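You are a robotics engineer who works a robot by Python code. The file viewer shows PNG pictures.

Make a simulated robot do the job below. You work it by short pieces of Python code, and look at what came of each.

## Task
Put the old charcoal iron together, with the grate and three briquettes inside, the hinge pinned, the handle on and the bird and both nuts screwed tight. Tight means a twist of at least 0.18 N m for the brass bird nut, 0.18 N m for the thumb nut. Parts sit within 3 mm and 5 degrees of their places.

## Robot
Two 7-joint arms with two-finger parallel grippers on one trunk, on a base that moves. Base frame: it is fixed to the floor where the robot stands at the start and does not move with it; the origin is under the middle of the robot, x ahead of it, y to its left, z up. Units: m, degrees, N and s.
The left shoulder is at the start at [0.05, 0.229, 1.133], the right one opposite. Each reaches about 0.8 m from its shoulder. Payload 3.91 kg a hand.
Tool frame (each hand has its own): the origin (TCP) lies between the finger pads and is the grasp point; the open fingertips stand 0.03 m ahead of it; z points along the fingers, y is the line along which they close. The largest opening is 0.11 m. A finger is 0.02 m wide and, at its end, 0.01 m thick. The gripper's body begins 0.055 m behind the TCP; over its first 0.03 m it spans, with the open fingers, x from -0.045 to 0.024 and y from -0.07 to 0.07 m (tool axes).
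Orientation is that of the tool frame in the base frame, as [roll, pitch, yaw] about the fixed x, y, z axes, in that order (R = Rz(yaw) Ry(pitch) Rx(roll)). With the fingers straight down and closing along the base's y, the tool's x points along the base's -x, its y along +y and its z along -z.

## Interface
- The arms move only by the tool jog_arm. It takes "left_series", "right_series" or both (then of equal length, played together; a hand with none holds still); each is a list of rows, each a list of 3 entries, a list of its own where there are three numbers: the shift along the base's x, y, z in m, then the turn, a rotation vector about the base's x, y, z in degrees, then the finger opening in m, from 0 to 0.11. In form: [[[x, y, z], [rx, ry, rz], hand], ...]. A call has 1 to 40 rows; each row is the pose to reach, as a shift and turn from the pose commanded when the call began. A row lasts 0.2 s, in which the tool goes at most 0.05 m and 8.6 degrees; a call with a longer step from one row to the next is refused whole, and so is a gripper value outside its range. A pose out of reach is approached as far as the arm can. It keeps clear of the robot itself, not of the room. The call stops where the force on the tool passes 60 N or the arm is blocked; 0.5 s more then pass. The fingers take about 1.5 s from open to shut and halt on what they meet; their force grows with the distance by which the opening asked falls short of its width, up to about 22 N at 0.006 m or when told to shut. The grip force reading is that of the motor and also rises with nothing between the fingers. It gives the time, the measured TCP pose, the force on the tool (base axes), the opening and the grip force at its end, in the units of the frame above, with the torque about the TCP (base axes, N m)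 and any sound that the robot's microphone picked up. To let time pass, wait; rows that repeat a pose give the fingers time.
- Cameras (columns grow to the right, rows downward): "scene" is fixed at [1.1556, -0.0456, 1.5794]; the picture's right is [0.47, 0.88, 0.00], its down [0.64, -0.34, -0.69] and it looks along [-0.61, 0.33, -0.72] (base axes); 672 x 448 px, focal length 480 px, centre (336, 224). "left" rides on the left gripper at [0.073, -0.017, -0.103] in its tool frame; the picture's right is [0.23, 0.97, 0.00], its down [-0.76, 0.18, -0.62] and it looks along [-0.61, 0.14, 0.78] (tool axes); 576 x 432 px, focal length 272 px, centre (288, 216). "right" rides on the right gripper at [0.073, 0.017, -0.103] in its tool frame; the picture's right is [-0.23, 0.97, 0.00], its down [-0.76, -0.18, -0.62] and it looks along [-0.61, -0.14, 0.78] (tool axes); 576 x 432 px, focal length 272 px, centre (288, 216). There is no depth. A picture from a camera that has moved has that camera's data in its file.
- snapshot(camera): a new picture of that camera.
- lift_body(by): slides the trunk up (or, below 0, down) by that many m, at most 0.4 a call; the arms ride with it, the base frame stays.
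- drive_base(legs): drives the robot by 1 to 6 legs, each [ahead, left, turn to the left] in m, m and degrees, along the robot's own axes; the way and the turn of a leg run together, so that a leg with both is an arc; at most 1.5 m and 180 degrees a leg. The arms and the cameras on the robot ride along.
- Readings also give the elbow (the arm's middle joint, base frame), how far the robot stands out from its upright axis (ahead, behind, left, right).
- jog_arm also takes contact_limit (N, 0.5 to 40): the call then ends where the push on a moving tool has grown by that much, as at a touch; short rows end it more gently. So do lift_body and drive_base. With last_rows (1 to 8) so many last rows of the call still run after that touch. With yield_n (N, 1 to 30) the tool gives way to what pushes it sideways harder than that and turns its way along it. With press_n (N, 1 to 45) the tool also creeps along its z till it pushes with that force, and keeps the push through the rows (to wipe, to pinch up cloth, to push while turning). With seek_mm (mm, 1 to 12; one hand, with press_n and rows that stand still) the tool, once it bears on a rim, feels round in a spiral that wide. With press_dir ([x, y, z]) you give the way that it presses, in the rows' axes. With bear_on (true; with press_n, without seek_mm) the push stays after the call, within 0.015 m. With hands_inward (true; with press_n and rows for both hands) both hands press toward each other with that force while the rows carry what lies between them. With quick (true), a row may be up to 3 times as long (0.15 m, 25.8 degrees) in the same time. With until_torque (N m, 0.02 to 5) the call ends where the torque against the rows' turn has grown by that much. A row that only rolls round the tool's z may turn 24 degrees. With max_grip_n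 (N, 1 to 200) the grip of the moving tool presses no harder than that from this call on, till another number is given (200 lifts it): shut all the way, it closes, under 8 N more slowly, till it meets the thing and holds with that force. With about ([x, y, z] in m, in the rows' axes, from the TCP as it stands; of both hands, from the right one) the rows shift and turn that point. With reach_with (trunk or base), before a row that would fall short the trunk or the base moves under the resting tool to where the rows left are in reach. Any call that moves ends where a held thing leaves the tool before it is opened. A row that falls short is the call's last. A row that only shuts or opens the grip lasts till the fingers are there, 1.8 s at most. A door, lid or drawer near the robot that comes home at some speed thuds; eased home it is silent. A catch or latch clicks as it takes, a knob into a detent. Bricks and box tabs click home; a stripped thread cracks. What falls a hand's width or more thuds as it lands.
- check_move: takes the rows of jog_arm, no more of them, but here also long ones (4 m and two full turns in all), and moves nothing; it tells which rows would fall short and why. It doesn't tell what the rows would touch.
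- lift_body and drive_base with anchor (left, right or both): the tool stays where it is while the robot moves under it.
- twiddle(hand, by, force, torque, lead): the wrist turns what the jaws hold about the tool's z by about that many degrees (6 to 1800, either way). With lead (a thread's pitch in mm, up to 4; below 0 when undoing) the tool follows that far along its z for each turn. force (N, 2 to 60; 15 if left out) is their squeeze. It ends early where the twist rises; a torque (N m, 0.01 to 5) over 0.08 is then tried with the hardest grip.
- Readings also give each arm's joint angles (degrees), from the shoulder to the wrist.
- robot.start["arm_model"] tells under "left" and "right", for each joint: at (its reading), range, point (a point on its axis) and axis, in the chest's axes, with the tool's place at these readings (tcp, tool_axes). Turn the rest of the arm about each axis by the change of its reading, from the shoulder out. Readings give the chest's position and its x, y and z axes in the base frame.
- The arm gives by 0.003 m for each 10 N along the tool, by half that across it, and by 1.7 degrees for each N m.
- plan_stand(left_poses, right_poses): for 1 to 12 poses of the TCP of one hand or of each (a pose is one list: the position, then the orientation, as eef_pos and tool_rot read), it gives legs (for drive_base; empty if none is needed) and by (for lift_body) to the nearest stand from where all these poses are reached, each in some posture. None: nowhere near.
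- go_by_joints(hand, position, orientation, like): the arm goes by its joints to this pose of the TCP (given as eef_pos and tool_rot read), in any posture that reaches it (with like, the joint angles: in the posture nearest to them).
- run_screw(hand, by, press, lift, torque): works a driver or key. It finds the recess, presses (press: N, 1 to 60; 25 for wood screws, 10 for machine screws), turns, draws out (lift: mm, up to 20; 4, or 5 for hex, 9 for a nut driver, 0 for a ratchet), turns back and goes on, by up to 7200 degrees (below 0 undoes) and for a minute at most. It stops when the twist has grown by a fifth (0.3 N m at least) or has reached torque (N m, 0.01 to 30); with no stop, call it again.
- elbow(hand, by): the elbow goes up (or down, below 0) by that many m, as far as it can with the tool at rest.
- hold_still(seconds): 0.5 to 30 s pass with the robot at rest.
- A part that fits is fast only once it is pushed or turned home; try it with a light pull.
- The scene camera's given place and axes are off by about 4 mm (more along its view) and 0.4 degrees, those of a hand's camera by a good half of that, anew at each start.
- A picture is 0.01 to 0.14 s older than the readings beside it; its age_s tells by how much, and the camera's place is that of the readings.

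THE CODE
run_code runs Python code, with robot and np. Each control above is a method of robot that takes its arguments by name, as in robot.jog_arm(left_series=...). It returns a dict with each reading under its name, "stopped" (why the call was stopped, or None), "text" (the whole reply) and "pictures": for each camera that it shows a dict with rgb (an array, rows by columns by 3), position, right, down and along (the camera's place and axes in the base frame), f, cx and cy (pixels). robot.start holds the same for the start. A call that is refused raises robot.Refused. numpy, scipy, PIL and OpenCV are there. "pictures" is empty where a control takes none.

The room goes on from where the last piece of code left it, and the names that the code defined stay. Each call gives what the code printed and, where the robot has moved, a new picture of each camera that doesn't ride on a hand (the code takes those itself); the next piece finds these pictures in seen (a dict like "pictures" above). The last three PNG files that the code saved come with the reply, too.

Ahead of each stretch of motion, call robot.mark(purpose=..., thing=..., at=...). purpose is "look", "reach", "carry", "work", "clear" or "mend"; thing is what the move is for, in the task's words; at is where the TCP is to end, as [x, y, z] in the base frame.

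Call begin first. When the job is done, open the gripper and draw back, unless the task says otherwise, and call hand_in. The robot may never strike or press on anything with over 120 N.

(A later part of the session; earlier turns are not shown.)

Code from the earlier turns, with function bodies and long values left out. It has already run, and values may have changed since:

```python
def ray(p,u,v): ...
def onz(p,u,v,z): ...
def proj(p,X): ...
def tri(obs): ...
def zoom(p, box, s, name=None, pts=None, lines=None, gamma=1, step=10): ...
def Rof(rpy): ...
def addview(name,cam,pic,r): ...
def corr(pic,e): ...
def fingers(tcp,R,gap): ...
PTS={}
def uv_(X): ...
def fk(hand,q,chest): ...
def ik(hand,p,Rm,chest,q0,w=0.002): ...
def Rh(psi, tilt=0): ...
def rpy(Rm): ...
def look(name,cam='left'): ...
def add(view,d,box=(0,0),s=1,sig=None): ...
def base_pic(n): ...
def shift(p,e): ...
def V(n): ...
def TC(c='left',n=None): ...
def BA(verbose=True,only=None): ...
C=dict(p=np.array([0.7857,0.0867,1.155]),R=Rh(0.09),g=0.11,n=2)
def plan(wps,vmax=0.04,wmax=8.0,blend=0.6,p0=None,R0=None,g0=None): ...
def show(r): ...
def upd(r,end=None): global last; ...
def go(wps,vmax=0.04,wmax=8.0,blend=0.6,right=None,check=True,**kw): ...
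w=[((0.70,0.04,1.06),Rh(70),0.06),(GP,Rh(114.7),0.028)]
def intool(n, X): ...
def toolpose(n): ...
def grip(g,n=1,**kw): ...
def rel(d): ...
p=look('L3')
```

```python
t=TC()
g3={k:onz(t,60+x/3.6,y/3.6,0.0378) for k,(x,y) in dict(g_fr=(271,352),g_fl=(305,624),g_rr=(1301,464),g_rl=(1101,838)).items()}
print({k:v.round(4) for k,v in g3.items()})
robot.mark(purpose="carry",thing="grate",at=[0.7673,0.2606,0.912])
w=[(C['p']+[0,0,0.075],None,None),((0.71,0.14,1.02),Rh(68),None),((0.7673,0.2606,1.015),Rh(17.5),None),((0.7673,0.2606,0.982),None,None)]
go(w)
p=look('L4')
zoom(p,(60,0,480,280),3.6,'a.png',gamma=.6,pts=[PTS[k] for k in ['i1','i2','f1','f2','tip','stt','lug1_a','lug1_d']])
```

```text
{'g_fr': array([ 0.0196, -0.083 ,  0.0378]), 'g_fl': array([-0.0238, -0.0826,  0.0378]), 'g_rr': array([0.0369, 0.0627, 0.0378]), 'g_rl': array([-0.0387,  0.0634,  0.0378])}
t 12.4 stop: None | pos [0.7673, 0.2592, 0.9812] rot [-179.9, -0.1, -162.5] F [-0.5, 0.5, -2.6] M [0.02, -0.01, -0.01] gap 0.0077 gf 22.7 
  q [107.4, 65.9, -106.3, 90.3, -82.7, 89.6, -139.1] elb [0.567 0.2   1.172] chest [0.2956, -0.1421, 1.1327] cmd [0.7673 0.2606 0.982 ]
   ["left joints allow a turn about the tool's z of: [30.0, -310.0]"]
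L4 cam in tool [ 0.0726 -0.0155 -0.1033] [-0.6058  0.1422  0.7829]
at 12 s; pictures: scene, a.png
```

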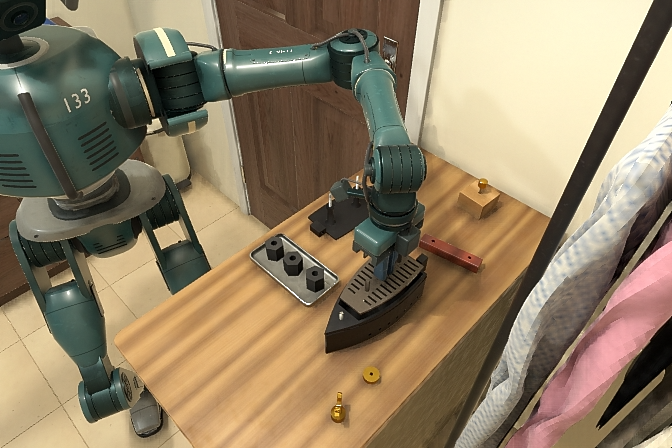

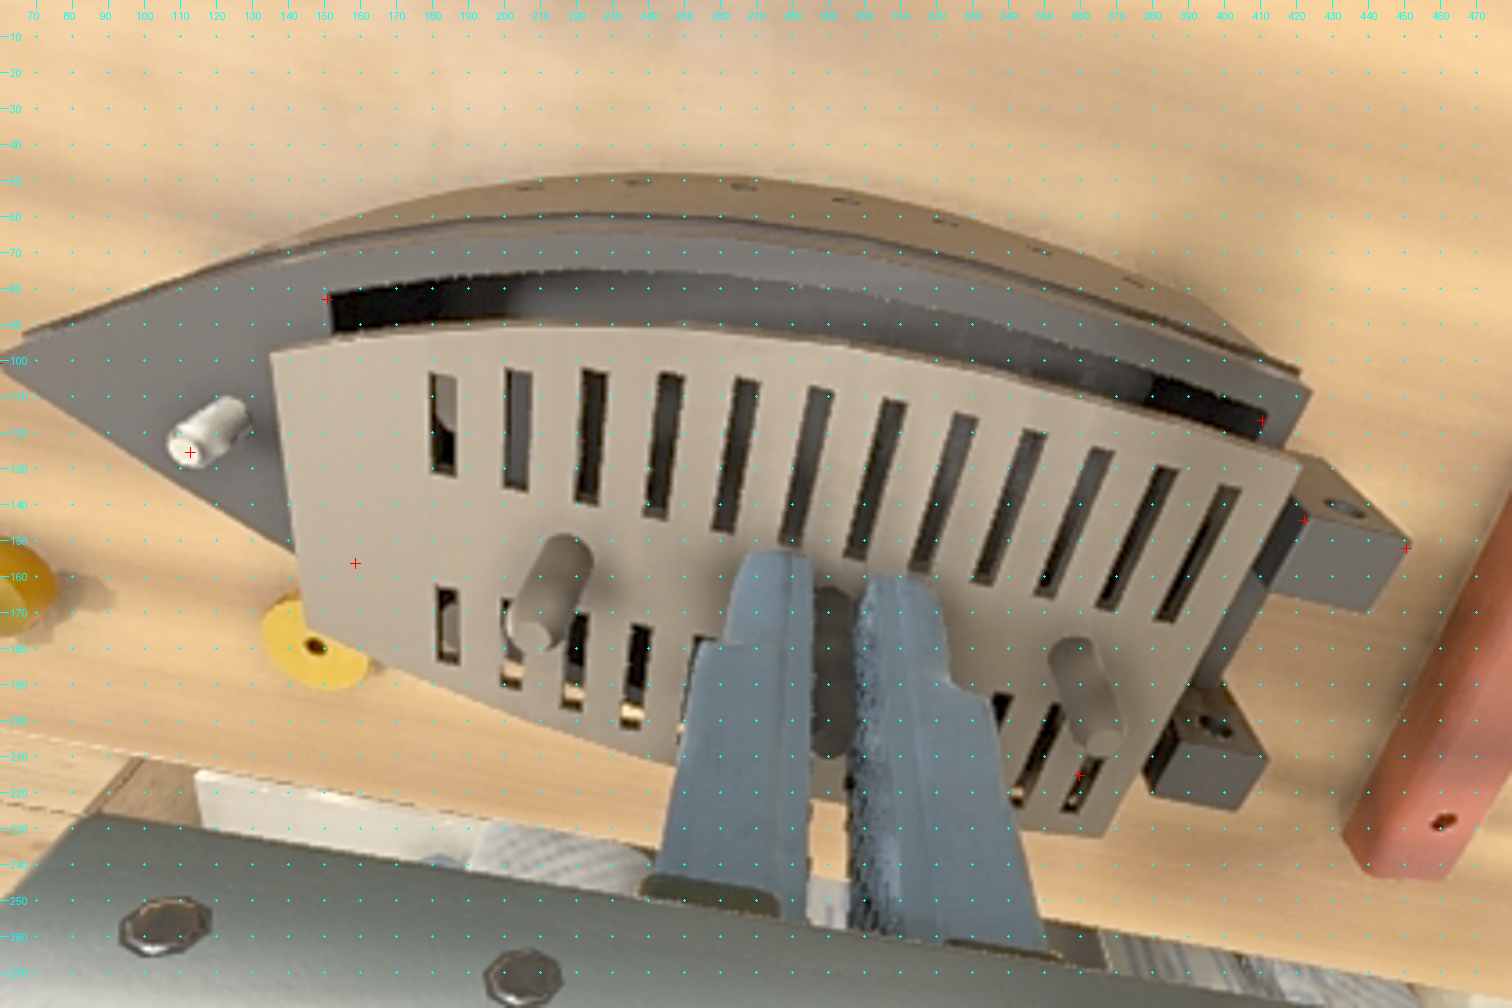

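```python
add('L3',dict(g_fr=(271,352),g_fl=(305,624),g_rr=(1301,464),g_rl=(1101,838),sp3=(531,635),sp1=(1100,743)),(60,0),3.6,sig=.7)
add('L4',dict(f1=(330,295),i1=(1269,412),body_c1=(1312,391),stt=(186,449),stb=(230,416),lug1_d=(1310,516),lug1_a=(1412,541),lug1_b=(1367,612),lug1_c=(1270,590),lug2_d=(1182,741),lug2_a=(1270,758),lug2_b=(1237,811),lug2_c=(1152,795),hole1=(1345,508),h2=(1444,823),nut2=(316,646)),(60,0),3.6,sig=.5)
add('L4',dict(hole2=(1215,726)),(60,0),3.6); add('L1',dict(hole2=(503.5,114.5)))
BA(only='L4')
for n in('L2','L3','L4'): print(toolpose(n)[0].round(4),rpy(toolpose(n)[1]).round(2))
for k,b in zip(['g_fr','g_fl','g_rr','g_rl'],['f1','f2','i1','i2']):print(k,intool('L3',PTS[k]).round(4),intool('L4',PTS[b]).round(4))
for k in['tip','stb','stt','lug1_a','lug1_d','lug2_b','lug2_c','hole1','hole2']:print(k,intool('L4',PTS[k]).round(4))
```

```text
h2 [0.7687 0.4577 0.8809] {'scene': (-0.0, -0.0), 'left': (0.1, -0.0), 'right': (0.1, 0.1), 'L1': (0.1, 0.1), 'L4': (-0.2, -0.2)}
body_c1 [0.7056 0.3129 0.9238] {'scene': (0.1, 0.1), 'left': (-0.3, 0.2), 'L1': (0.0, -0.0), 'L4': (0.0, -0.0)}
lug1_a [0.7136 0.3352 0.9401] {'scene': (-0.2, 0.1), 'left': (0.5, 0.3), 'L1': (-0.2, -0.4), 'L4': (0.1, 0.3)}
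lug1_b [0.7257 0.3385 0.941 ] {'scene': (-0.1, -0.2), 'left': (0.3, -0.2), 'L1': (-0.2, -0.1), 'L4': (0.1, 0.2)}
i1 [0.7115 0.3087 0.9254] {'L1': (0.1, -0.3), 'scene': (-0.2, 0.2), 'L4': (-0.1, 0.3)}
lug1_d [0.7189 0.3186 0.9391] {'L1': (0.2, 0.1), 'scene': (-0.2, 0.3), 'L4': (-0.0, -0.0)}
lug1_c [0.731  0.3221 0.9402] {'L1': (0.2, 0.1), 'scene': (-0.1, 0.2), 'L4': (-0.0, -0.1)}
lug2_d [0.7611 0.3316 0.9395] {'L1': (0.1, 0.3), 'scene': (0.1, -0.2), 'L4': (-0.1, -0.3)}
lug2_a [0.7561 0.3491 0.9391] {'L1': (-0.1, -0.1), 'scene': (0.0, 0.0), 'L4': (0.1, 0.1)}
lug2_b [0.7682 0.3524 0.94  ] {'L1': (-0.2, -0.1), 'scene': (0.2, -0.4), 'L4': (-0.0, 0.0)}
lug2_c [0.7732 0.3349 0.9405] {'L1': (0.1, 0.2), 'scene': (0.1, -0.2), 'L4': (-0.1, -0.2)}
hole1 [0.7156 0.3265 0.9332] {'L1': (-0.3, -0.0), 'left': (0.1, 0.2), 'L4': (0.2, -0.0)}
f1 [0.7703 0.1751 0.9257] {'L1': (0.2, 0.3), 'R1': (0.0, -0.3), 'scene': (-0.1, 0.3), 'L4': (-0.1, -0.1)}
stb [0.796  0.166  0.9267] {'L1': (-0.1, 0.0), 'R1': (-0.1, 0.1), 'scene': (0.1, -0.3), 'L4': (0.1, -0.0)}
stt [0.7961 0.1662 0.9408] {'L1': (-0.0, -0.2), 'R1': (0.3, 0.3), 'scene': (-0.1, 0.2), 'L4': (0.0, -0.1)}
nut2 [0.8771 0.176  0.8721] {'L1': (0.2, -0.1), 'R1': (-0.1, 0.1), 'scene': (-0.1, 0.0), 'L4': (-0.0, 0.0)}
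hole2 [0.758  0.3395 0.9333] {'L4': (0.0, 0.0), 'L1': (-0.0, -0.0)}

 scene [2.1 2.6 5.4] [-0.05  0.38 -0.15]
 left [-0.9 -0.4 -0.4] [-0.03 -0.15  0.08]
 right [-2.1 -2.  -1.2] [ 0.27 -0.12  0.07][0.00944026 0.0299027  0.00078109] 39.36706467460483
left [-0.3 -0.1  0.1] [-0.01  0.   -0.  ]
right [ 0.2 -0.6  0.1] [-0.03 -0.   -0.03]
L1 [-0.   0.3  0.2] [ 0.02 -0.01  0.03]
R1 [-0.4  0.6  0.2] [0.03 0.01 0.02]
L2 [0.3 0.1 0.7] [ 0.01  0.   -0.  ]
L3 [-0.4 -0.5 -0.8] [-0.01  0.   -0.01]
L4 [ 0.5  0.1 -0.1] [-0.01 -0.   -0.02]
[0.6558 0.0165 0.9552] [ 1.7996e+02  1.0000e-01 -6.5410e+01]
[0.6565 0.0157 0.9041] [ 1.7993e+02  1.2000e-01 -6.5340e+01]
[0.7676 0.2601 0.9812] [-1.7986e+02 -1.6000e-01 -1.6231e+02]
g_fr [ 0.0205 -0.0816  0.0356] [ 0.0231 -0.0816  0.0558]
g_fl [-0.0222 -0.0815  0.0357] [-0.0216 -0.0814  0.0567]
g_rr [0.037  0.0616 0.0363] [0.0385 0.0635 0.0557]
g_rl [-0.0377  0.0624  0.0367] [-0.0374  0.0632  0.0562]
tip [ 0.0015 -0.134   0.0569]
stb [ 0.0014 -0.0981  0.0548]
stt [ 0.0012 -0.0981  0.0407]
lug1_a [0.0285 0.0881 0.041 ]
lug1_d [0.0285 0.0707 0.042 ]
lug2_b [-0.0287  0.0879  0.0409]
lug2_c [-0.0282  0.0697  0.0404]
hole1 [0.0292 0.0792 0.0479]
hole2 [-0.0151  0.0787  0.0477]
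at 12 s; pictures: none, as the robot has not moved
```

```python
p1=rel([0.0012,0.0007,0.005])
r=go([(p1,None,None),(p1+[0,0,-0.072],None,None)],vmax=0.005,contact_limit=5)
p=look('L5')
zoom(p,(0,20,576,320),2.6,'a.png',gamma=.6)
```

```text
t 14.2 stop: stopped in row 7 (left hand): the force on the tool changed by as much as was asked; the commanded pose now lies on the row's line, as far along as the tool got | pos [0.7654, 0.2616, 0.964] rot [-180.0, 0.2, -162.4] F [0.8, -0.2, -1.4] M [0.09, -0.02, 0.0] gap 0.0077 gf 22.4 
  q [105.4, 66.4, -106.6, 91.0, -84.0, 87.5, -138.9] elb [0.567 0.204 1.164] chest [0.2955, -0.1422, 1.1326] cmd [0.7654 0.2616 0.964 ]
   ["left joints allow a turn about the tool's z of: [30.0, -310.0]", "stopped in row 7 (left hand): the force on the tool changed by as much as was asked; the commanded pose now lies on the row's line, as far along as the tool got"]
L5 cam in tool [ 0.071  -0.0163 -0.1033] [-0.6052  0.1431  0.7831]
at 14 s; pictures: scene, a.png
```

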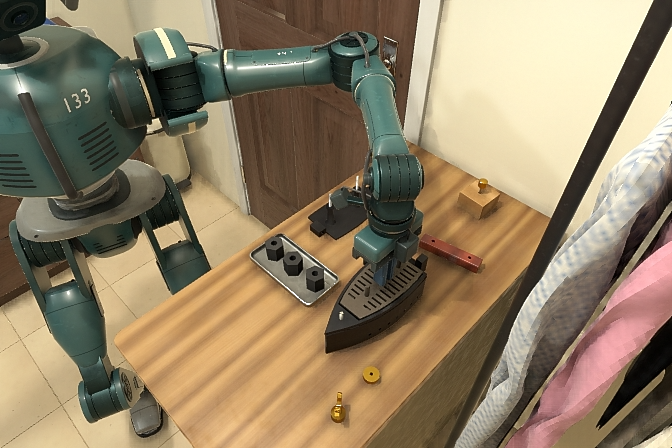

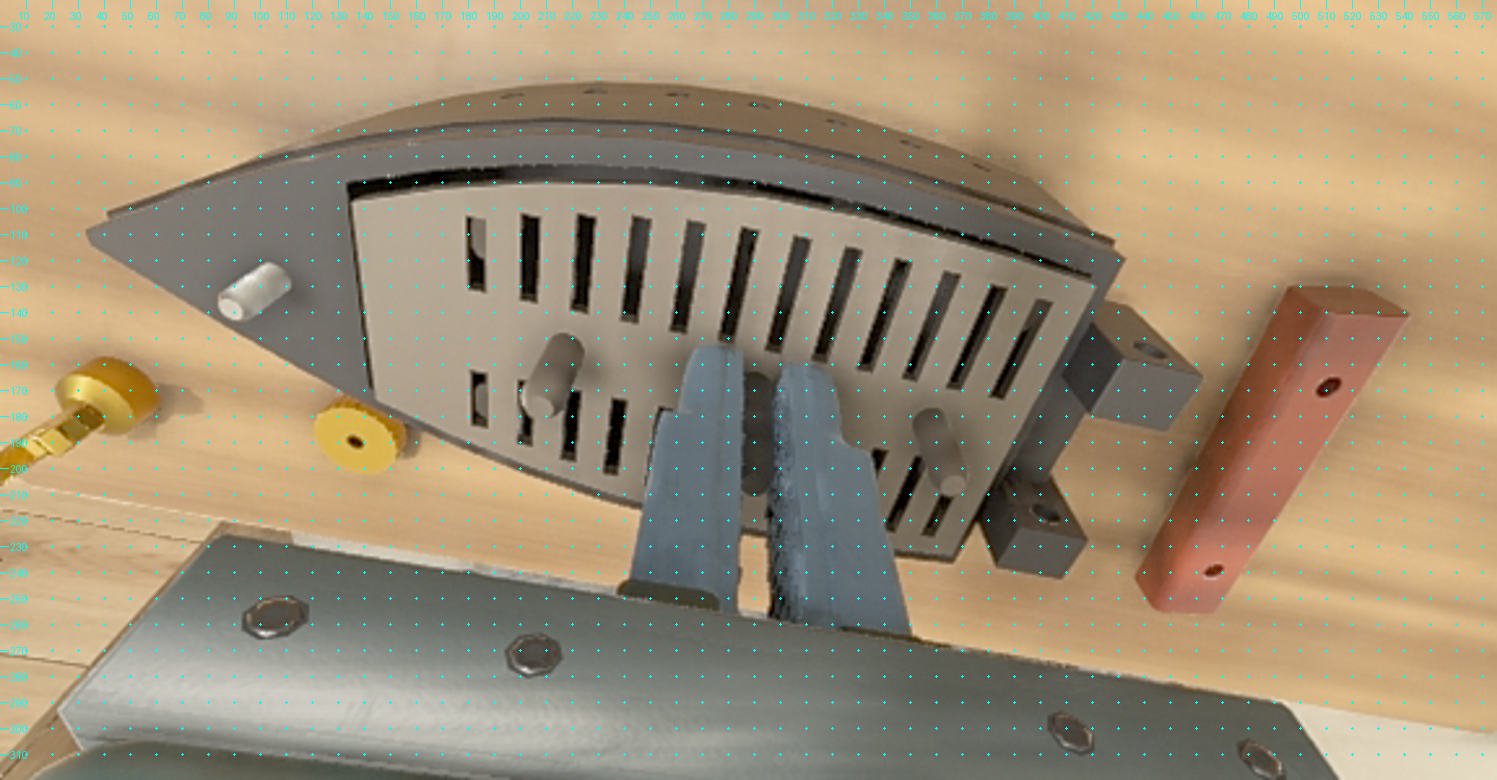

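```python
add('L5',dict(f1=(346,184),body_c1=(1126,259),tip=(84,235),stt=(234,305),stb=(272,279),lug1_a=(1203,376),lug1_b=(1166,431),lug1_c=(1088,413),lug2_a=(1088,540),lug2_b=(1062,580),lug2_c=(995,566),hole1=(1149,351),hole2=(1045,514),h2=(1214,571),h1=(1329,387),nut2=(355,441)),(0,20),2.6,sig=.6)
BA(only='L5')
print(toolpose('L5')[0].round(4),rpy(toolpose('L5')[1]).round(2))
for k,b in zip(['g_fr','g_fl','g_rr','g_rl'],['f1','f2','i1','i2']):print(k,intool('L3',PTS[k]).round(4),intool('L5',PTS[b]).round(4))
zoom(V('L5'),(340,110,470,250),9,'a.png',gamma=.6,pts=[PTS[k] for k in ['i1','i2']])
zoom(V('L5'),(80,80,220,210),9,'b.png',gamma=.6,pts=[PTS[k] for k in ['f1','f2']])
```

```text
h1 [0.7024 0.4223 0.8811] {'scene': (0.0, -0.1), 'left': (-0.0, -0.1), 'right': (-0.1, -0.0), 'L1': (0.1, -0.1), 'L5': (-0.2, 0.2)}
h2 [0.7686 0.4579 0.8809] {'scene': (-0.0, -0.0), 'left': (0.1, -0.0), 'right': (0.1, 0.1), 'L1': (0.2, 0.1), 'L4': (-0.1, -0.3), 'L5': (-0.2, 0.1)}
body_c1 [0.7055 0.3131 0.9238] {'scene': (0.1, 0.1), 'left': (-0.3, 0.3), 'L1': (0.2, 0.0), 'L4': (0.2, 0.0), 'L5': (-0.5, -0.2)}
lug1_a [0.7135 0.3354 0.9399] {'scene': (-0.2, 0.2), 'left': (0.6, 0.2), 'L1': (-0.3, -0.5), 'L4': (0.1, 0.1), 'L5': (0.0, 0.5)}
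lug1_b [0.7257 0.3386 0.9409] {'scene': (-0.1, -0.1), 'left': (0.3, -0.3), 'L1': (-0.3, -0.1), 'L4': (0.0, 0.2), 'L5': (0.1, 0.1)}
lug1_c [0.731  0.3221 0.9401] {'L1': (0.0, 0.1), 'scene': (-0.2, 0.3), 'L4': (-0.3, -0.2), 'L5': (0.6, 0.2)}
lug2_a [0.7561 0.3492 0.9393] {'L1': (-0.0, -0.0), 'scene': (-0.0, -0.0), 'L4': (0.1, 0.2), 'L5': (-0.1, -0.2)}
lug2_b [0.7682 0.3525 0.9403] {'L1': (-0.1, -0.1), 'scene': (0.2, -0.5), 'L4': (0.0, 0.3), 'L5': (-0.2, -0.5)}
lug2_c [0.7732 0.335  0.9406] {'L1': (0.1, 0.2), 'scene': (0.1, -0.2), 'L4': (-0.2, -0.2), 'L5': (0.1, -0.0)}
hole1 [0.7157 0.3267 0.9331] {'L1': (-0.3, 0.1), 'left': (0.1, 0.2), 'L4': (0.1, 0.1), 'L5': (0.3, -0.3)}
f1 [0.7703 0.1753 0.9256] {'L1': (0.2, 0.3), 'R1': (0.0, -0.3), 'scene': (-0.1, 0.3), 'L4': (-0.2, -0.1), 'L5': (0.1, 0.1)}
tip [0.807  0.1321 0.9243] {'L1': (-0.0, 0.4), 'R1': (0.0, -0.2), 'scene': (0.1, 0.0), 'L5': (-0.0, -0.2)}
stb [0.7961 0.1662 0.9265] {'L1': (-0.1, 0.0), 'R1': (-0.1, 0.1), 'scene': (0.1, -0.3), 'L4': (0.1, 0.1), 'L5': (-0.1, -0.3)}
stt [0.7961 0.1664 0.9404] {'L1': (-0.0, -0.3), 'R1': (0.2, 0.2), 'scene': (-0.1, 0.3), 'L4': (0.3, -0.3), 'L5': (-0.3, 0.5)}
nut2 [0.8771 0.1761 0.872 ] {'L1': (0.2, -0.1), 'R1': (-0.1, 0.1), 'scene': (-0.1, 0.0), 'L4': (-0.2, 0.0), 'L5': (0.2, 0.0)}
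hole2 [0.7579 0.3395 0.9336] {'L4': (-0.0, 0.1), 'L1': (0.0, -0.0), 'L5': (-0.1, -0.2)}

 scene [2.7 3.1 5.4] [-0.01  0.35 -0.16]
 left [-0.9 -0.3 -0.5] [-0.03 -0.15  0.08]
 right [-2.1 -1.9 -1.3] [ 0.27 -0.11  0.06][0.00944145 0.02989965 0.00079179] 44.46810444944927
left [-0.4 -0.1  0.1] [-0.01  0.    0.01]
right [ 0.1 -0.6  0.1] [-0.03  0.   -0.03]
L1 [-0.   0.4  0.2] [ 0.02 -0.    0.04]
R1 [-0.4  0.7  0.2] [0.03 0.01 0.02]
L2 [0.3 0.1 0.7] [ 0.01  0.   -0.  ]
L3 [-0.4 -0.5 -0.9] [-0.01  0.   -0.01]
L4 [ 0.5  0.3 -0.2] [ 0.01 -0.   -0.02]
L5 [ 0.  -0.4  0.2] [-0.02 -0.   -0.02]
[0.766  0.2619 0.9643] [ 1.7995e+02  9.0000e-02 -1.6226e+02]
g_fr [ 0.0205 -0.0817  0.0357] [ 0.0224 -0.0838  0.0386]
g_fl [-0.0223 -0.0815  0.0358] [-0.0224 -0.0837  0.0397]
g_rr [0.0369 0.0616 0.0364] [0.0377 0.0613 0.0388]
g_rl [-0.0377  0.0624  0.0367] [-0.0383  0.0609  0.0396]
at 14 s; pictures: a.png, b.png
```

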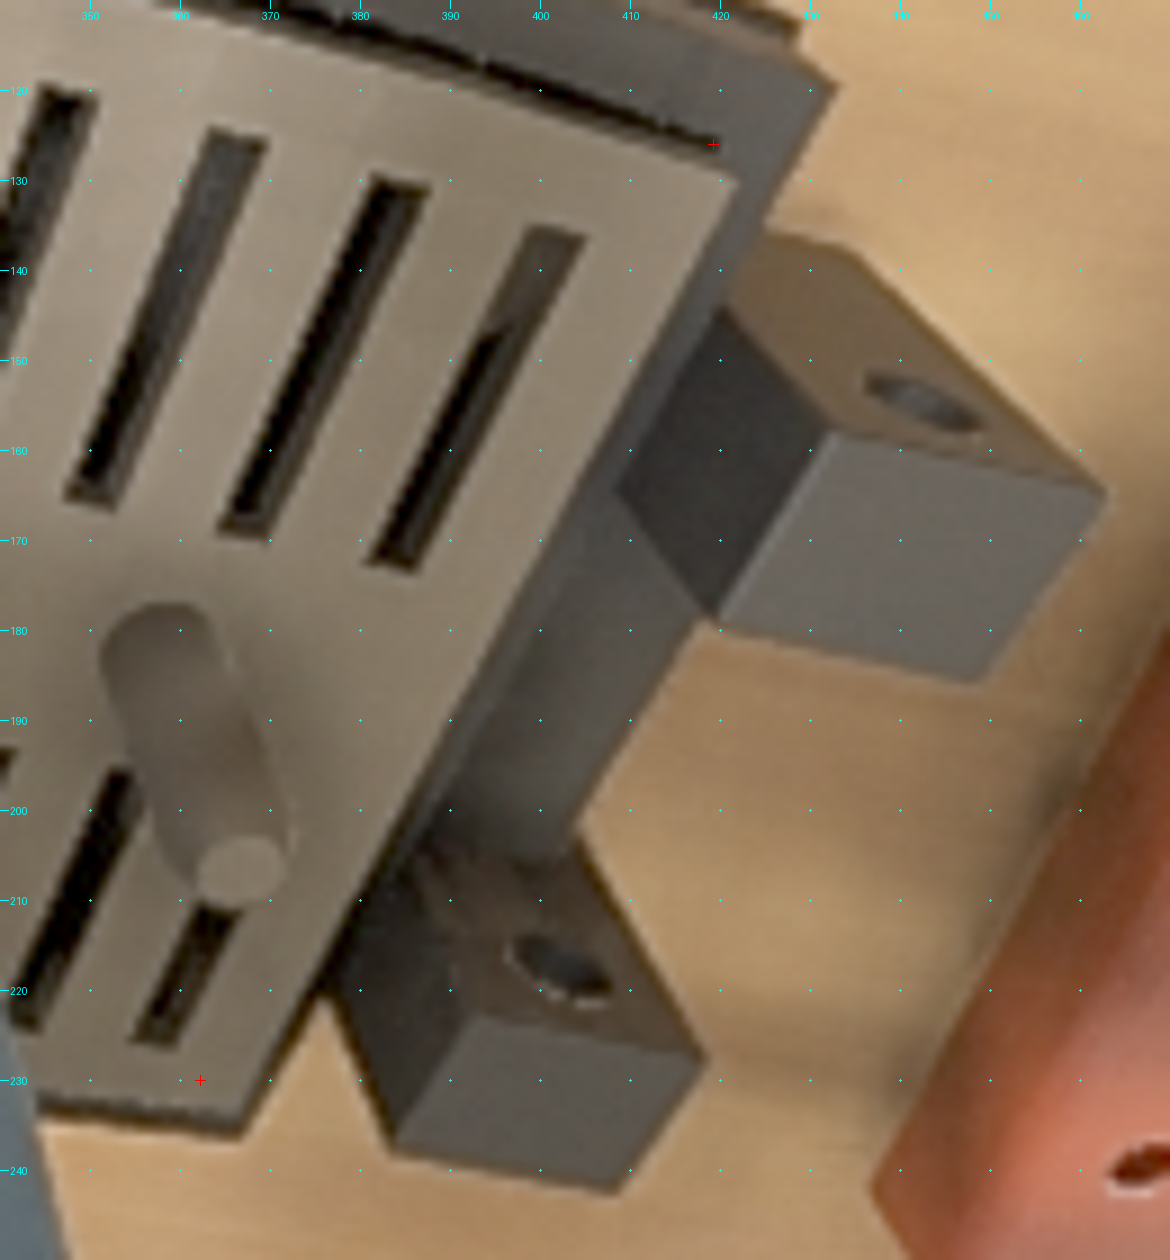

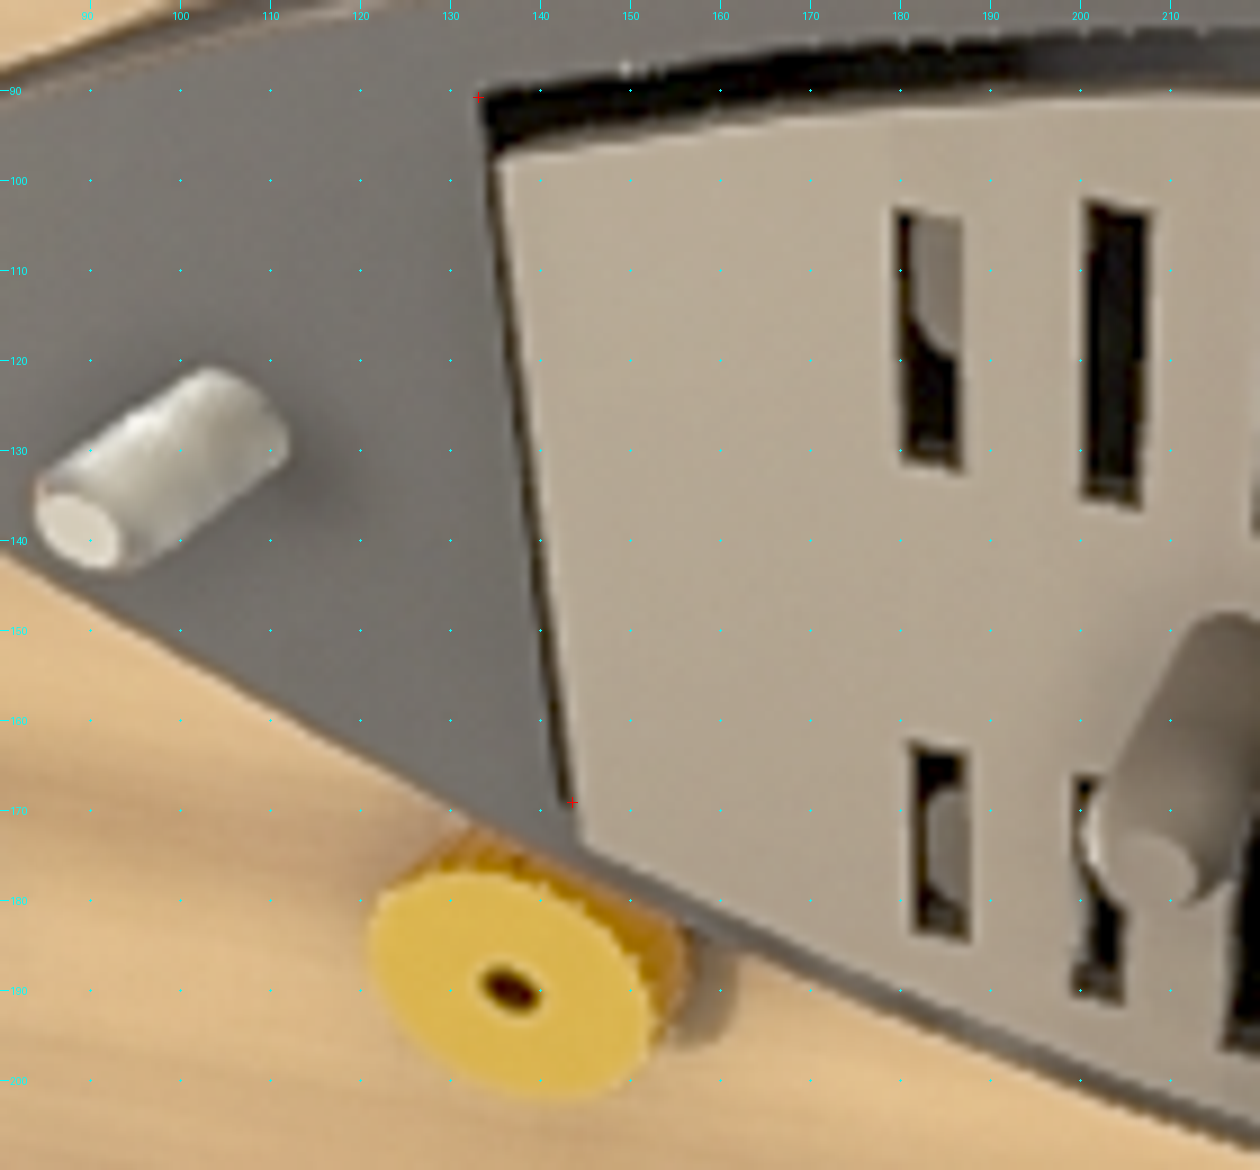

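```python
p1=rel([0.0004,-0.0015,-0.0003])
r=go([(p1,None,None),(p1+[0,0,-0.0005],None,None)],vmax=0.002)
r=go([(C['p']+[0,0,-0.06],None,None)],vmax=0.005,contact_limit=5)
p=look('L6')
zoom(p,(0,20,576,320),2.6,'a.png',gamma=.6)
```

```text
t 15.0 stop: None | pos [0.7653, 0.2597, 0.9632] rot [180.0, -0.1, -162.3] F [0.8, -0.4, -2.5] M [0.02, 0.01, -0.01] gap 0.0077 gf 22.3 
  q [105.3, 66.2, -106.6, 91.1, -83.9, 87.3, -138.7] elb [0.571 0.202 1.162] chest [0.2958, -0.142, 1.1326] cmd [0.7655 0.26   0.9638]
   ["left joints allow a turn about the tool's z of: [30.0, -310.0]"]
t 18.1 stop: stopped in row 13 (left hand): the force on the tool changed by as much as was asked; the commanded pose now lies on the row's line, as far along as the tool got | pos [0.766, 0.2591, 0.916] rot [180.0, 0.0, -162.3] F [-0.6, 0.0, -1.4] M [0.07, 0.0, 0.03] gap 0.0077 gf 21.9 
  q [99.7, 66.1, -107.6, 91.1, -86.2, 81.2, -138.4] elb [0.572 0.203 1.152] chest [0.2955, -0.1421, 1.1326] cmd [0.766  0.2591 0.916 ]
   ["left joints allow a turn about the tool's z of: [30.0, -310.0]", "stopped in row 13 (left hand): the force on the tool changed by as much as was asked; the commanded pose now lies on the row's line, as far along as the tool got"]
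L6 cam in tool [ 0.0747 -0.0169 -0.103 ] [-0.6075  0.1398  0.7819]
at 18 s; pictures: scene, a.png
```

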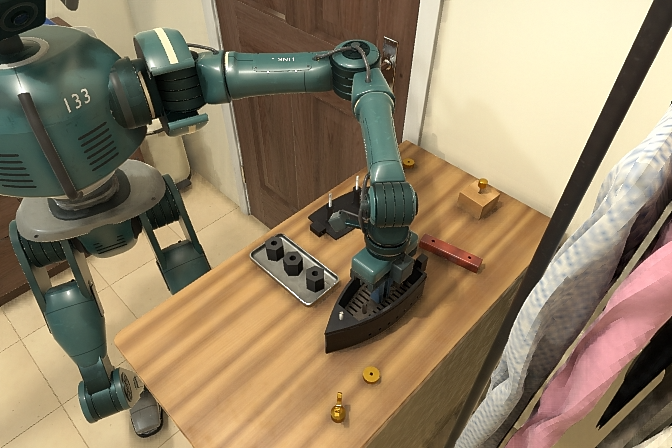

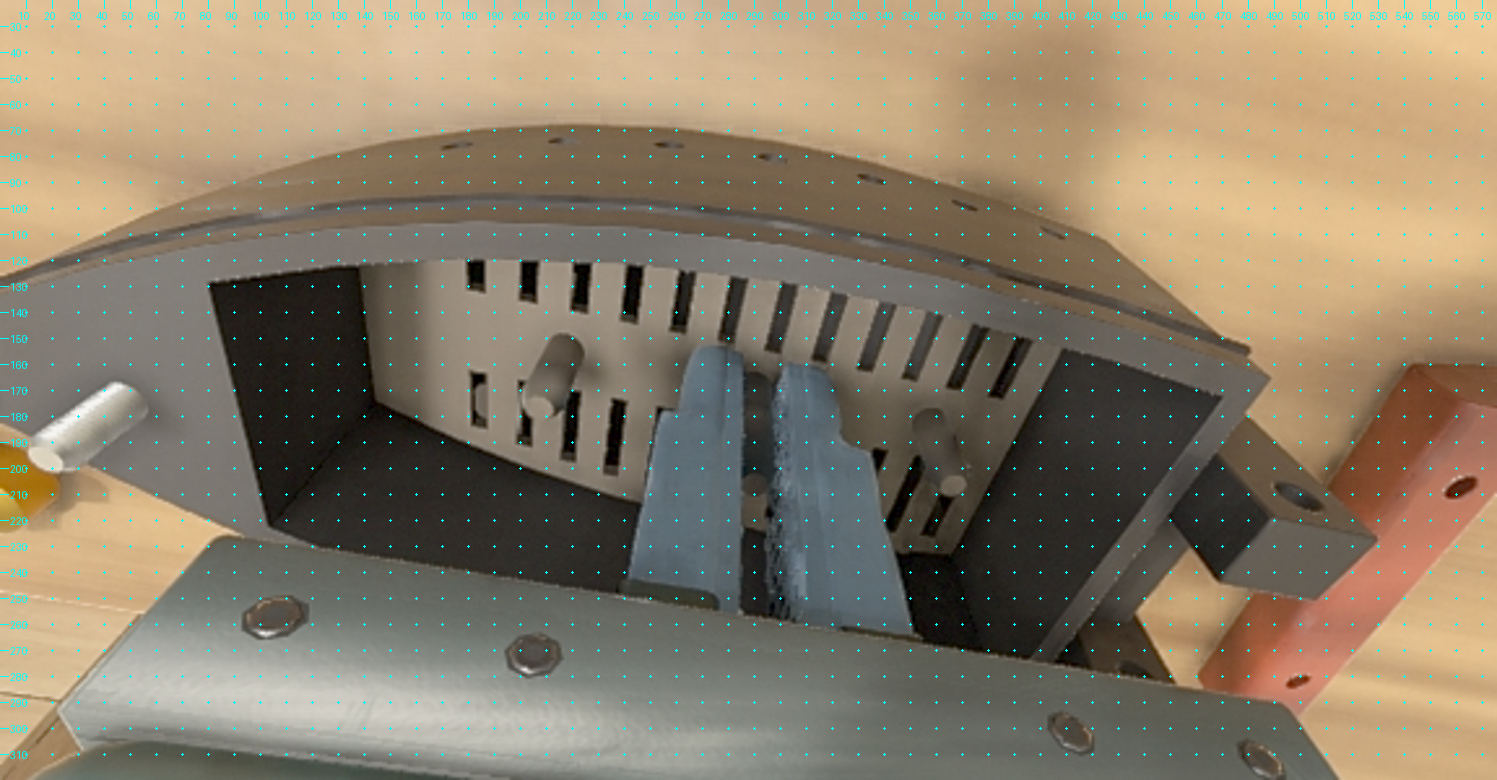

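```python
add('L6',dict(f1=(208,284),f2=(269,525),i1=(1222,395),body_c1=(1273,378),stt=(45,459),lug1_a=(1379,538),lug1_b=(1316,601),lug1_c=(1219,580),lug1_d=(1272,519),hole1=(1299,496),h2=(1298,681),h1=(1461,487)),(0,20),2.6,sig=.6)
add('L6',dict(G1=(953,484),G3=(538,406)),(0,20),2.6)
BA(only='L6')
print(toolpose('L6')[0].round(4),rpy(toolpose('L6')[1]).round(2))
for z in(.866,.87,.874):print(z,onz(V('L1'),458.5,117.5,z).round(4),onz(V('scene'),386.3,268.5,z).round(4))
print(PTS['i2'],PTS['i1'])
tp,Rm=toolpose('L6')
SP={i:tp+Rm@intool('L3',PTS['sp%d'%i]) for i in(1,2,3)};print(SP)
hx={'b1':[(886,250),(962,246),(1022,315),(990,398),(913,401),(853,330)],'b2':[(928,503),(997,472),(1064,514),(1061,590),(993,618),(922,578)],'b3':[(1025,692),(1096,698),(1132,753),(1088,803),(1018,795),(988,738)]}
def hexfit(p,uvs,z):
    X=np.array([onz(p,u,v,z) for u,v in uvs]);c=X.mean(0);d=X-c
    a=np.angle(np.exp(6j*np.arctan2(d[:,1],d[:,0])).mean())/6
    return c.round(4),round(np.degrees(a)%60,1),np.linalg.norm(d,axis=1).round(4)
for k,v in hx.items(): print(k,PTS[k].round(4),hexfit(V('left'),[(70+x/6.5,80+y/6.5) for x,y in v],PTS[k][2]))
```

```text
h1 [0.7022 0.4223 0.8806] {'scene': (0.0, -0.0), 'left': (-0.0, -0.2), 'right': (-0.1, -0.1), 'L1': (0.1, -0.1), 'L5': (-0.4, 0.1), 'L6': (0.2, 0.2)}
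h2 [0.7685 0.4578 0.8805] {'scene': (0.0, 0.1), 'left': (0.1, -0.0), 'right': (0.0, 0.1), 'L1': (0.1, 0.1), 'L4': (-0.1, -0.3), 'L5': (-0.3, 0.0), 'L6': (0.3, 0.1)}
body_c1 [0.7053 0.3126 0.9245] {'scene': (-0.0, -0.1), 'left': (-0.5, 0.6), 'L1': (0.4, 0.0), 'L4': (0.4, 0.1), 'L5': (-0.2, -0.0), 'L6': (-0.5, -0.2)}
lug1_a [0.7133 0.3352 0.9399] {'scene': (-0.2, 0.1), 'left': (0.5, 0.3), 'L1': (-0.2, -0.6), 'L4': (0.2, -0.0), 'L5': (0.1, 0.4), 'L6': (-0.2, 0.1)}
lug1_b [0.7256 0.3386 0.9406] {'scene': (-0.1, -0.0), 'left': (0.3, -0.2), 'L1': (-0.4, -0.1), 'L4': (-0.1, 0.2), 'L5': (-0.1, 0.2), 'L6': (0.5, -0.2)}
i1 [0.7112 0.3091 0.9244] {'L1': (-0.0, -0.5), 'scene': (-0.0, 0.4), 'L4': (0.1, -0.1), 'L6': (-0.1, 0.5)}
lug1_d [0.7188 0.318  0.94  ] {'L1': (0.3, 0.3), 'scene': (-0.3, 0.0), 'L4': (-0.2, 0.3), 'L6': (0.1, -0.4)}
lug1_c [0.7308 0.3219 0.9402] {'L1': (0.1, 0.1), 'scene': (-0.2, 0.2), 'L4': (-0.2, -0.2), 'L5': (0.7, 0.3), 'L6': (-0.2, 0.0)}
hole1 [0.7156 0.3267 0.9327] {'L1': (-0.4, 0.1), 'left': (0.1, 0.1), 'L4': (0.0, 0.1), 'L5': (0.2, -0.3), 'L6': (0.2, 0.0)}
f1 [0.7701 0.1752 0.9252] {'L1': (0.2, 0.2), 'R1': (-0.1, -0.3), 'scene': (-0.1, 0.4), 'L4': (0.1, -0.2), 'L5': (0.4, -0.1), 'L6': (-0.4, 0.4)}
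f2 [0.8123 0.1884 0.9248] {'L1': (-0.1, -0.3), 'R1': (-0.1, -0.1), 'scene': (-0.8, 0.2), 'L6': (0.1, 0.4)}
stt [0.7959 0.1663 0.9407] {'L1': (0.1, -0.2), 'R1': (0.4, 0.3), 'scene': (-0.1, 0.2), 'L4': (-0.0, -0.1), 'L5': (-0.7, 0.8), 'L6': (0.3, -0.6)}

 scene [2.3 2.7 5.8] [-0.04  0.36 -0.15]
 left [-0.9 -0.2 -0.3] [ 0.01 -0.14  0.07]
 right [-2.1 -1.9 -1.2] [ 0.29 -0.12  0.04][0.00943263 0.02989135 0.00074742] 52.98852042421632
left [-0.4 -0.2  0.1] [-0.02  0.    0.01]
right [ 0.2 -0.6  0.1] [-0.03  0.   -0.03]
L1 [-0.1  0.3  0.2] [0.02 0.   0.03]
R1 [-0.4  0.7  0.2] [0.03 0.01 0.02]
L2 [0.2 0.1 0.7] [ 0.01  0.01 -0.  ]
L3 [-0.5 -0.5 -0.9] [-0.01  0.   -0.01]
L4 [ 0.3  0.1 -0.2] [-0.    0.   -0.03]
L5 [-0.2 -0.6  0.2] [-0.03 -0.   -0.03]
L6 [0.7 0.6 0. ] [ 0.03 -0.01  0.03]
[0.766  0.2594 0.9161] [-1.7999e+02  4.0000e-02 -1.6229e+02]
0.866 [0.7855 0.3358 0.866 ] [0.7075 0.3127 0.866 ]
0.87 [0.7847 0.3331 0.87  ] [0.7101 0.3107 0.87  ]
0.874 [0.784  0.3304 0.874 ] [0.7126 0.3087 0.874 ]
[0.78375908 0.33144642 0.92463684] [0.71118826 0.30913755 0.92437483]
{1: array([0.75380857, 0.29860067, 0.90450412]), 2: array([0.76658894, 0.25963186, 0.91677251]), 3: array([0.77945055, 0.22069959, 0.90431234])}
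b1 [0.5758 0.1437 0.8967] (array([0.5751, 0.1443, 0.8967]), np.float64(45.4), array([0.0174, 0.0181, 0.018 , 0.0182, 0.0186, 0.018 ]))
b2 [0.6254 0.1592 0.8968] (array([0.6244, 0.1599, 0.8968]), np.float64(5.0), array([0.0171, 0.0187, 0.0188, 0.0177, 0.0187, 0.0195]))
b3 [0.6761 0.1793 0.8965] (array([0.6763, 0.1795, 0.8965]), np.float64(34.1), array([0.0171, 0.0181, 0.0182, 0.0178, 0.0187, 0.0171]))
at 18 s; pictures: none, as the robot has not moved
```

```python
def onplane(p,u,v,n,c):
    o,d=ray(p,u,v);n=np.array(n,float);return o+d*(c-o@n)/(d@n)
for x,y in [(887,655),(945,668),(972,775),(1020,795),(1110,1068)]: print(onplane(TC(),100+x/4,y/4,[1,0,0],0.009).round(4))
for x,y in [(208,284),(300,272),(400,262),(500,259),(600,262),(800,287),(1000,330)]: print(intool('L6',onz(V('L6'),x/2.6,20+y/2.6,0.9248)).round(4))
robot.mark(purpose="clear",thing="grate",at=[0.766,0.259,0.97])
grip(0.02)
robot.mark(purpose="reach",thing="briquette",at=[0.6762,0.1794,0.912])
go([(C['p']+[0,0,0.06],None,0.024),((0.6762,0.1794,0.98),Rh(34.1),0.044),((0.6762,0.1794,0.945),None,None)])
p=look('L7')
zoom(p,(140,0,440,260),5,'a.png',gamma=.7,pts=[PTS[k] for k in ['b1','b2','b3']])
```

```text
[0.009  0.0156 0.0305]
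[0.009  0.0239 0.0303]
[0.009  0.0234 0.0039]
[0.009  0.029  0.0015]
[ 0.009   0.0289 -0.04  ]
[ 0.0217 -0.0816 -0.0087]
[ 0.0262 -0.0691 -0.0087]
[ 0.0306 -0.0559 -0.0087]
[ 0.034  -0.0429 -0.0088]
[ 0.0366 -0.0299 -0.0088]
[ 0.0393 -0.003  -0.0088]
[ 0.0396  0.0264 -0.0088]
t 18.6 stop: None | pos [0.7662, 0.2592, 0.9162] rot [180.0, 0.0, -162.3] F [0.2, -0.7, -0.1] M [-0.03, 0.01, -0.01] gap 0.0195 gf 0.0 
  q [99.6, 66.0, -107.6, 91.0, -86.2, 81.2, -138.4] elb [0.572 0.203 1.152] chest [0.2955, -0.1422, 1.1327] cmd [0.7661 0.2592 0.9161]
   ["left joints allow a turn about the tool's z of: [30.0, -310.0]", 'left_mean force: [-0.24, 0.43, -0.94]']
t 20.6 stop: None | pos [0.6755, 0.1799, 0.9452] rot [-179.9, 0.1, -146.2] F [0.0, 0.2, -0.4] M [0.01, -0.03, -0.01] gap 0.0449 gf 0.1 
  q [105.1, 73.2, -106.6, 119.2, -87.4, 86.0, -101.0] elb [0.542 0.227 1.157] chest [0.2954, -0.1422, 1.1328] cmd [0.676  0.1796 0.9451]
   ["left joints allow a turn about the tool's z of: [70.0, -270.0]"]
L7 cam in tool [ 0.0719 -0.0171 -0.1036] [-0.6079  0.1441  0.7807]
at 21 s; pictures: scene, a.png
```

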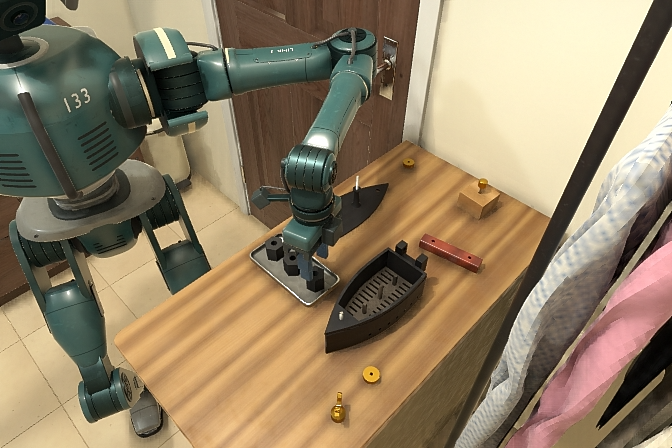

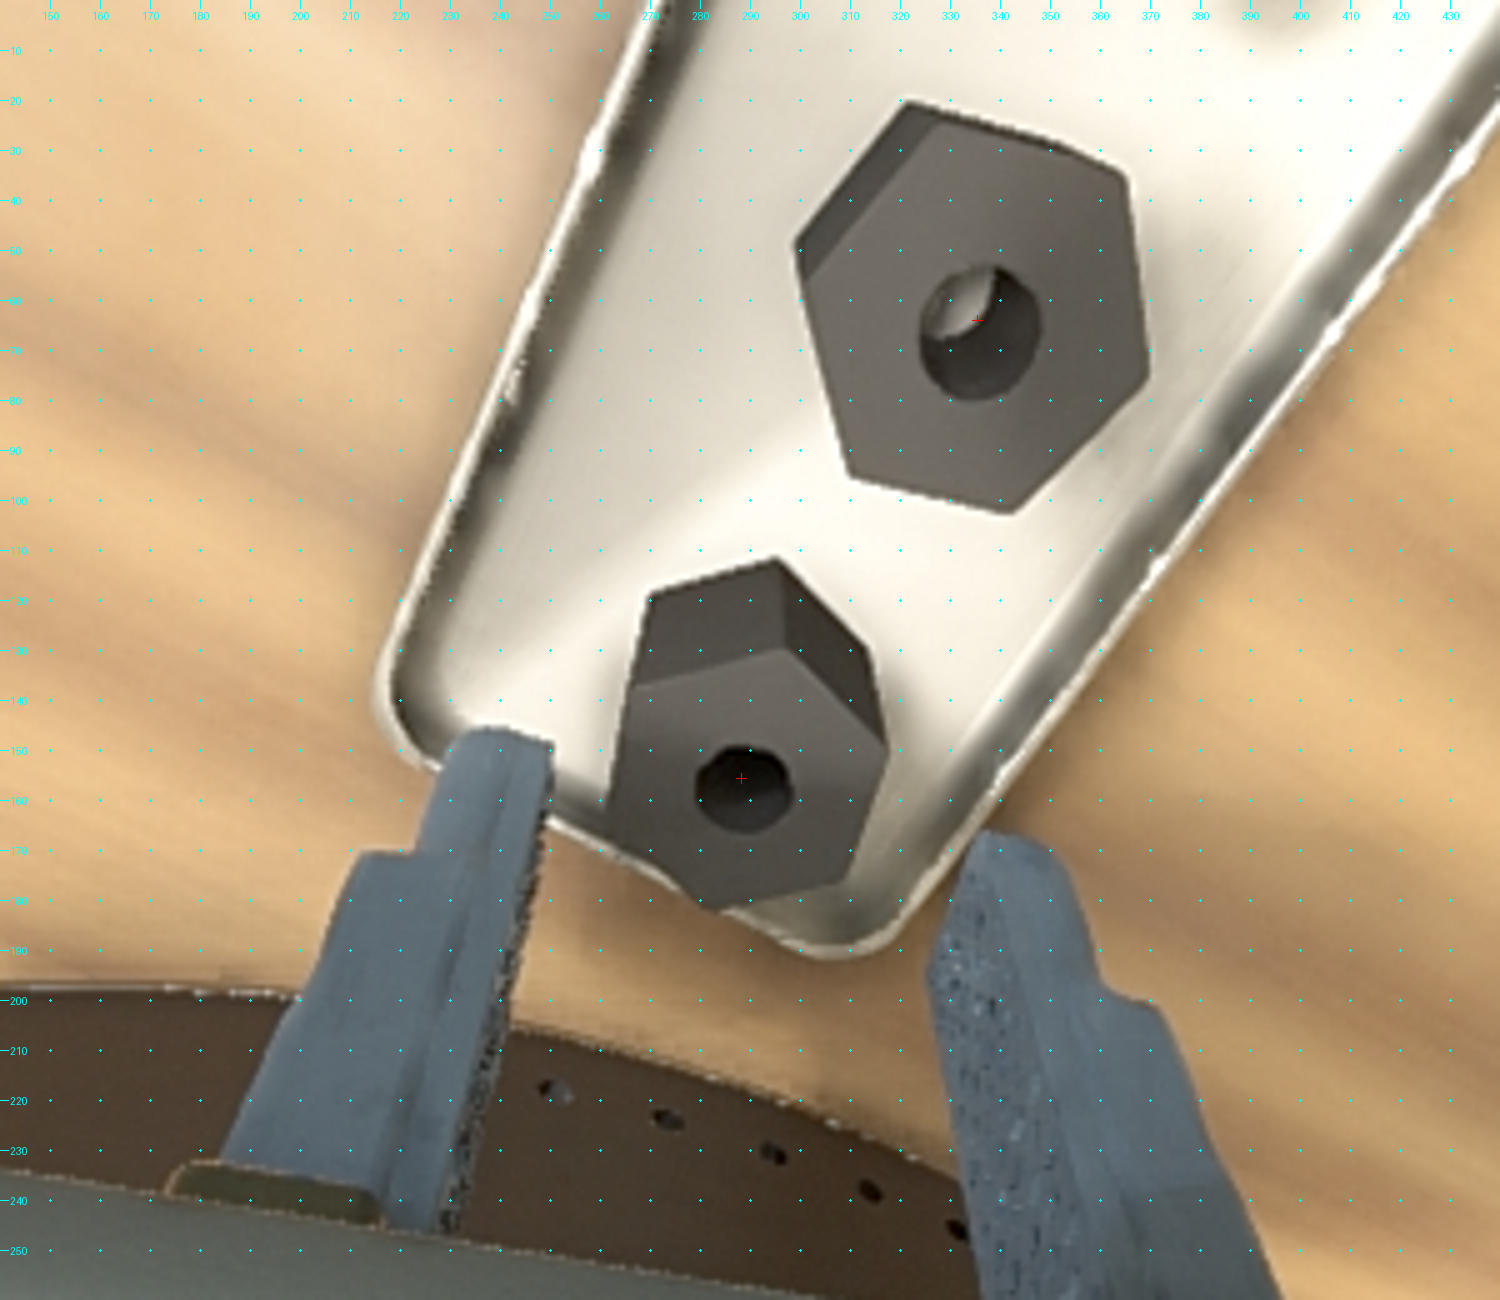

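```python
add('L7',dict(b3=(744,789),b2=(980,333)),(140,0),5,sig=.5)
BA(only='L7')
p=V('L7')
print(hexfit(p,[(140+x/5,y/5) for x,y in [(630,688),(784,648),(888,750),(846,880),(710,912),(605,826)]],PTS['b3'][2]))
print(hexfit(p,[(140+x/5,y/5) for x,y in [(947,113),(1127,178),(1150,374),(1012,514),(850,477),(803,283)]],PTS['b2'][2]))
for z in(.86,.862,.864,.866):print(z,onz(p,140+778/5,557/5,z).round(4))
print(onz(p,140+784/5,648/5,PTS['b3'][2]).round(4))
d=intool('L7',PTS['b3']);print(d)
go([(rel([d[0],d[1],d[2]-0.013]),None,0.040)],vmax=0.02)
grip(0.0,max_grip_n=15)
```

```text
b2 [0.6255 0.1593 0.897 ] {'scene': (-0.0, 0.1), 'left': (-0.1, 0.1), 'right': (0.2, -0.1), 'L7': (-0.0, -0.1)}
b3 [0.6763 0.1795 0.8968] {'scene': (-0.1, 0.1), 'left': (0.1, 0.1), 'right': (0.3, 0.1), 'L7': (-0.0, -0.1)}

 scene [2.2 2.7 5.7] [-0.03  0.37 -0.17]
 left [-0.9 -0.3 -0.4] [-0.   -0.13  0.07]
 right [-2.1 -1.9 -1.2] [ 0.28 -0.11  0.04][0.0094377  0.02989962 0.00077691] 53.91525700017321
left [-0.4 -0.1  0.2] [-0.02  0.    0.01]
right [ 0.2 -0.5  0.1] [-0.03  0.   -0.03]
L1 [-0.   0.4  0.2] [ 0.02 -0.    0.03]
R1 [-0.4  0.8  0.2] [0.04 0.01 0.02]
L2 [0.2 0.2 0.7] [ 0.01  0.   -0.  ]
L3 [-0.5 -0.4 -0.8] [-0.01  0.   -0.01]
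L4 [ 0.4  0.2 -0.1] [ 0.    0.   -0.03]
L5 [-0.1 -0.5  0.3] [-0.03 -0.   -0.03]
L6 [0.8 0.7 0.1] [ 0.03 -0.01  0.03]
L7 [-0.3 -0.7 -0.3] [-0.01  0.01 -0.  ]
(array([0.6763, 0.1795, 0.8968]), np.float64(32.9), array([0.0184, 0.0181, 0.018 , 0.0183, 0.0181, 0.018 ]))
(array([0.6254, 0.1593, 0.897 ]), np.float64(3.8), array([0.0184, 0.0177, 0.0179, 0.0181, 0.0183, 0.0182]))
0.86 [0.662  0.1711 0.86  ]
0.862 [0.6616 0.1706 0.862 ]
0.864 [0.6612 0.1701 0.864 ]
0.866 [0.6608 0.1695 0.866 ]
[0.661  0.1698 0.8968]
[-0.00023608 -0.00068929  0.04859961]
t 21.9 stop: None | pos [0.6743, 0.1808, 0.9095] rot [-179.9, 0.1, -146.2] F [0.1, 0.4, 0.1] M [0.02, 0.01, -0.01] gap 0.0404 gf 0.0 
  q [100.4, 72.7, -108.4, 118.9, -91.5, 81.1, -100.4] elb [0.545 0.227 1.149] chest [0.2955, -0.1422, 1.1328] cmd [0.676  0.1795 0.9095]
   ["left joints allow a turn about the tool's z of: [70.0, -270.0]"]
t 22.9 stop: None | pos [0.6743, 0.1807, 0.9095] rot [-179.9, 0.1, -146.2] F [-0.5, 0.4, -0.8] M [-0.01, -0.02, 0.02] gap 0.0315 gf 14.8 
  q [100.4, 72.7, -108.4, 118.9, -91.5, 81.1, -100.4] elb [0.545 0.227 1.149] chest [0.2955, -0.1422, 1.1328] cmd [0.6756 0.1798 0.9095]
   ["left joints allow a turn about the tool's z of: [70.0, -270.0]", 'left_mean force: [0.03, 0.07, 0.29]']
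at 23 s; pictures: scene
```

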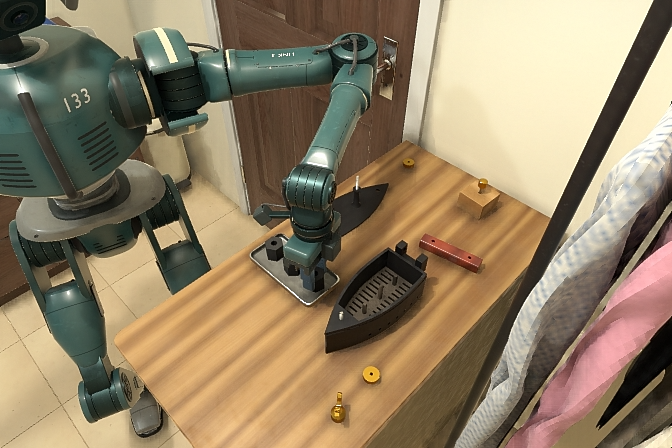

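```python
robot.mark(purpose="carry",thing="briquette",at=[0.7538,0.2986,0.926])
go([(C['p']+[0,0,0.085],Rh(45),None),((0.7538,0.2986,1.005),Rh(100),None),((0.7538,0.2986,0.985),Rh(107.5),None)])
p=look('L8')
zoom(p,(160,20,420,270),5.4,'a.png',gamma=.6,pts=list(SP.values())+[PTS['i1'],PTS['i2']])
```

```text
t 24.1 stop: stopped in row 5 (left hand): the held thing left the tool; the commanded pose is now the measured one | pos [0.6892, 0.1988, 0.9975] rot [179.9, -0.1, -126.1] F [0.3, 0.1, 1.0] M [0.01, -0.01, 0.02] gap 0.0189 gf 0.0 
  q [112.0, 72.8, -104.8, 113.8, -81.6, 93.2, -85.7] elb [0.54  0.225 1.167] chest [0.2964, -0.1423, 1.1314] cmd [0.6892 0.1988 0.9975]
   ["left joints allow a turn about the tool's z of: [80.0, -250.0]", 'stopped in row 5 (left hand): the held thing left the tool; the commanded pose is now the measured one']
L8 cam in tool [ 0.0732 -0.0161 -0.1027] [-0.6068  0.1412  0.7822]
at 24 s; pictures: scene, a.png
```

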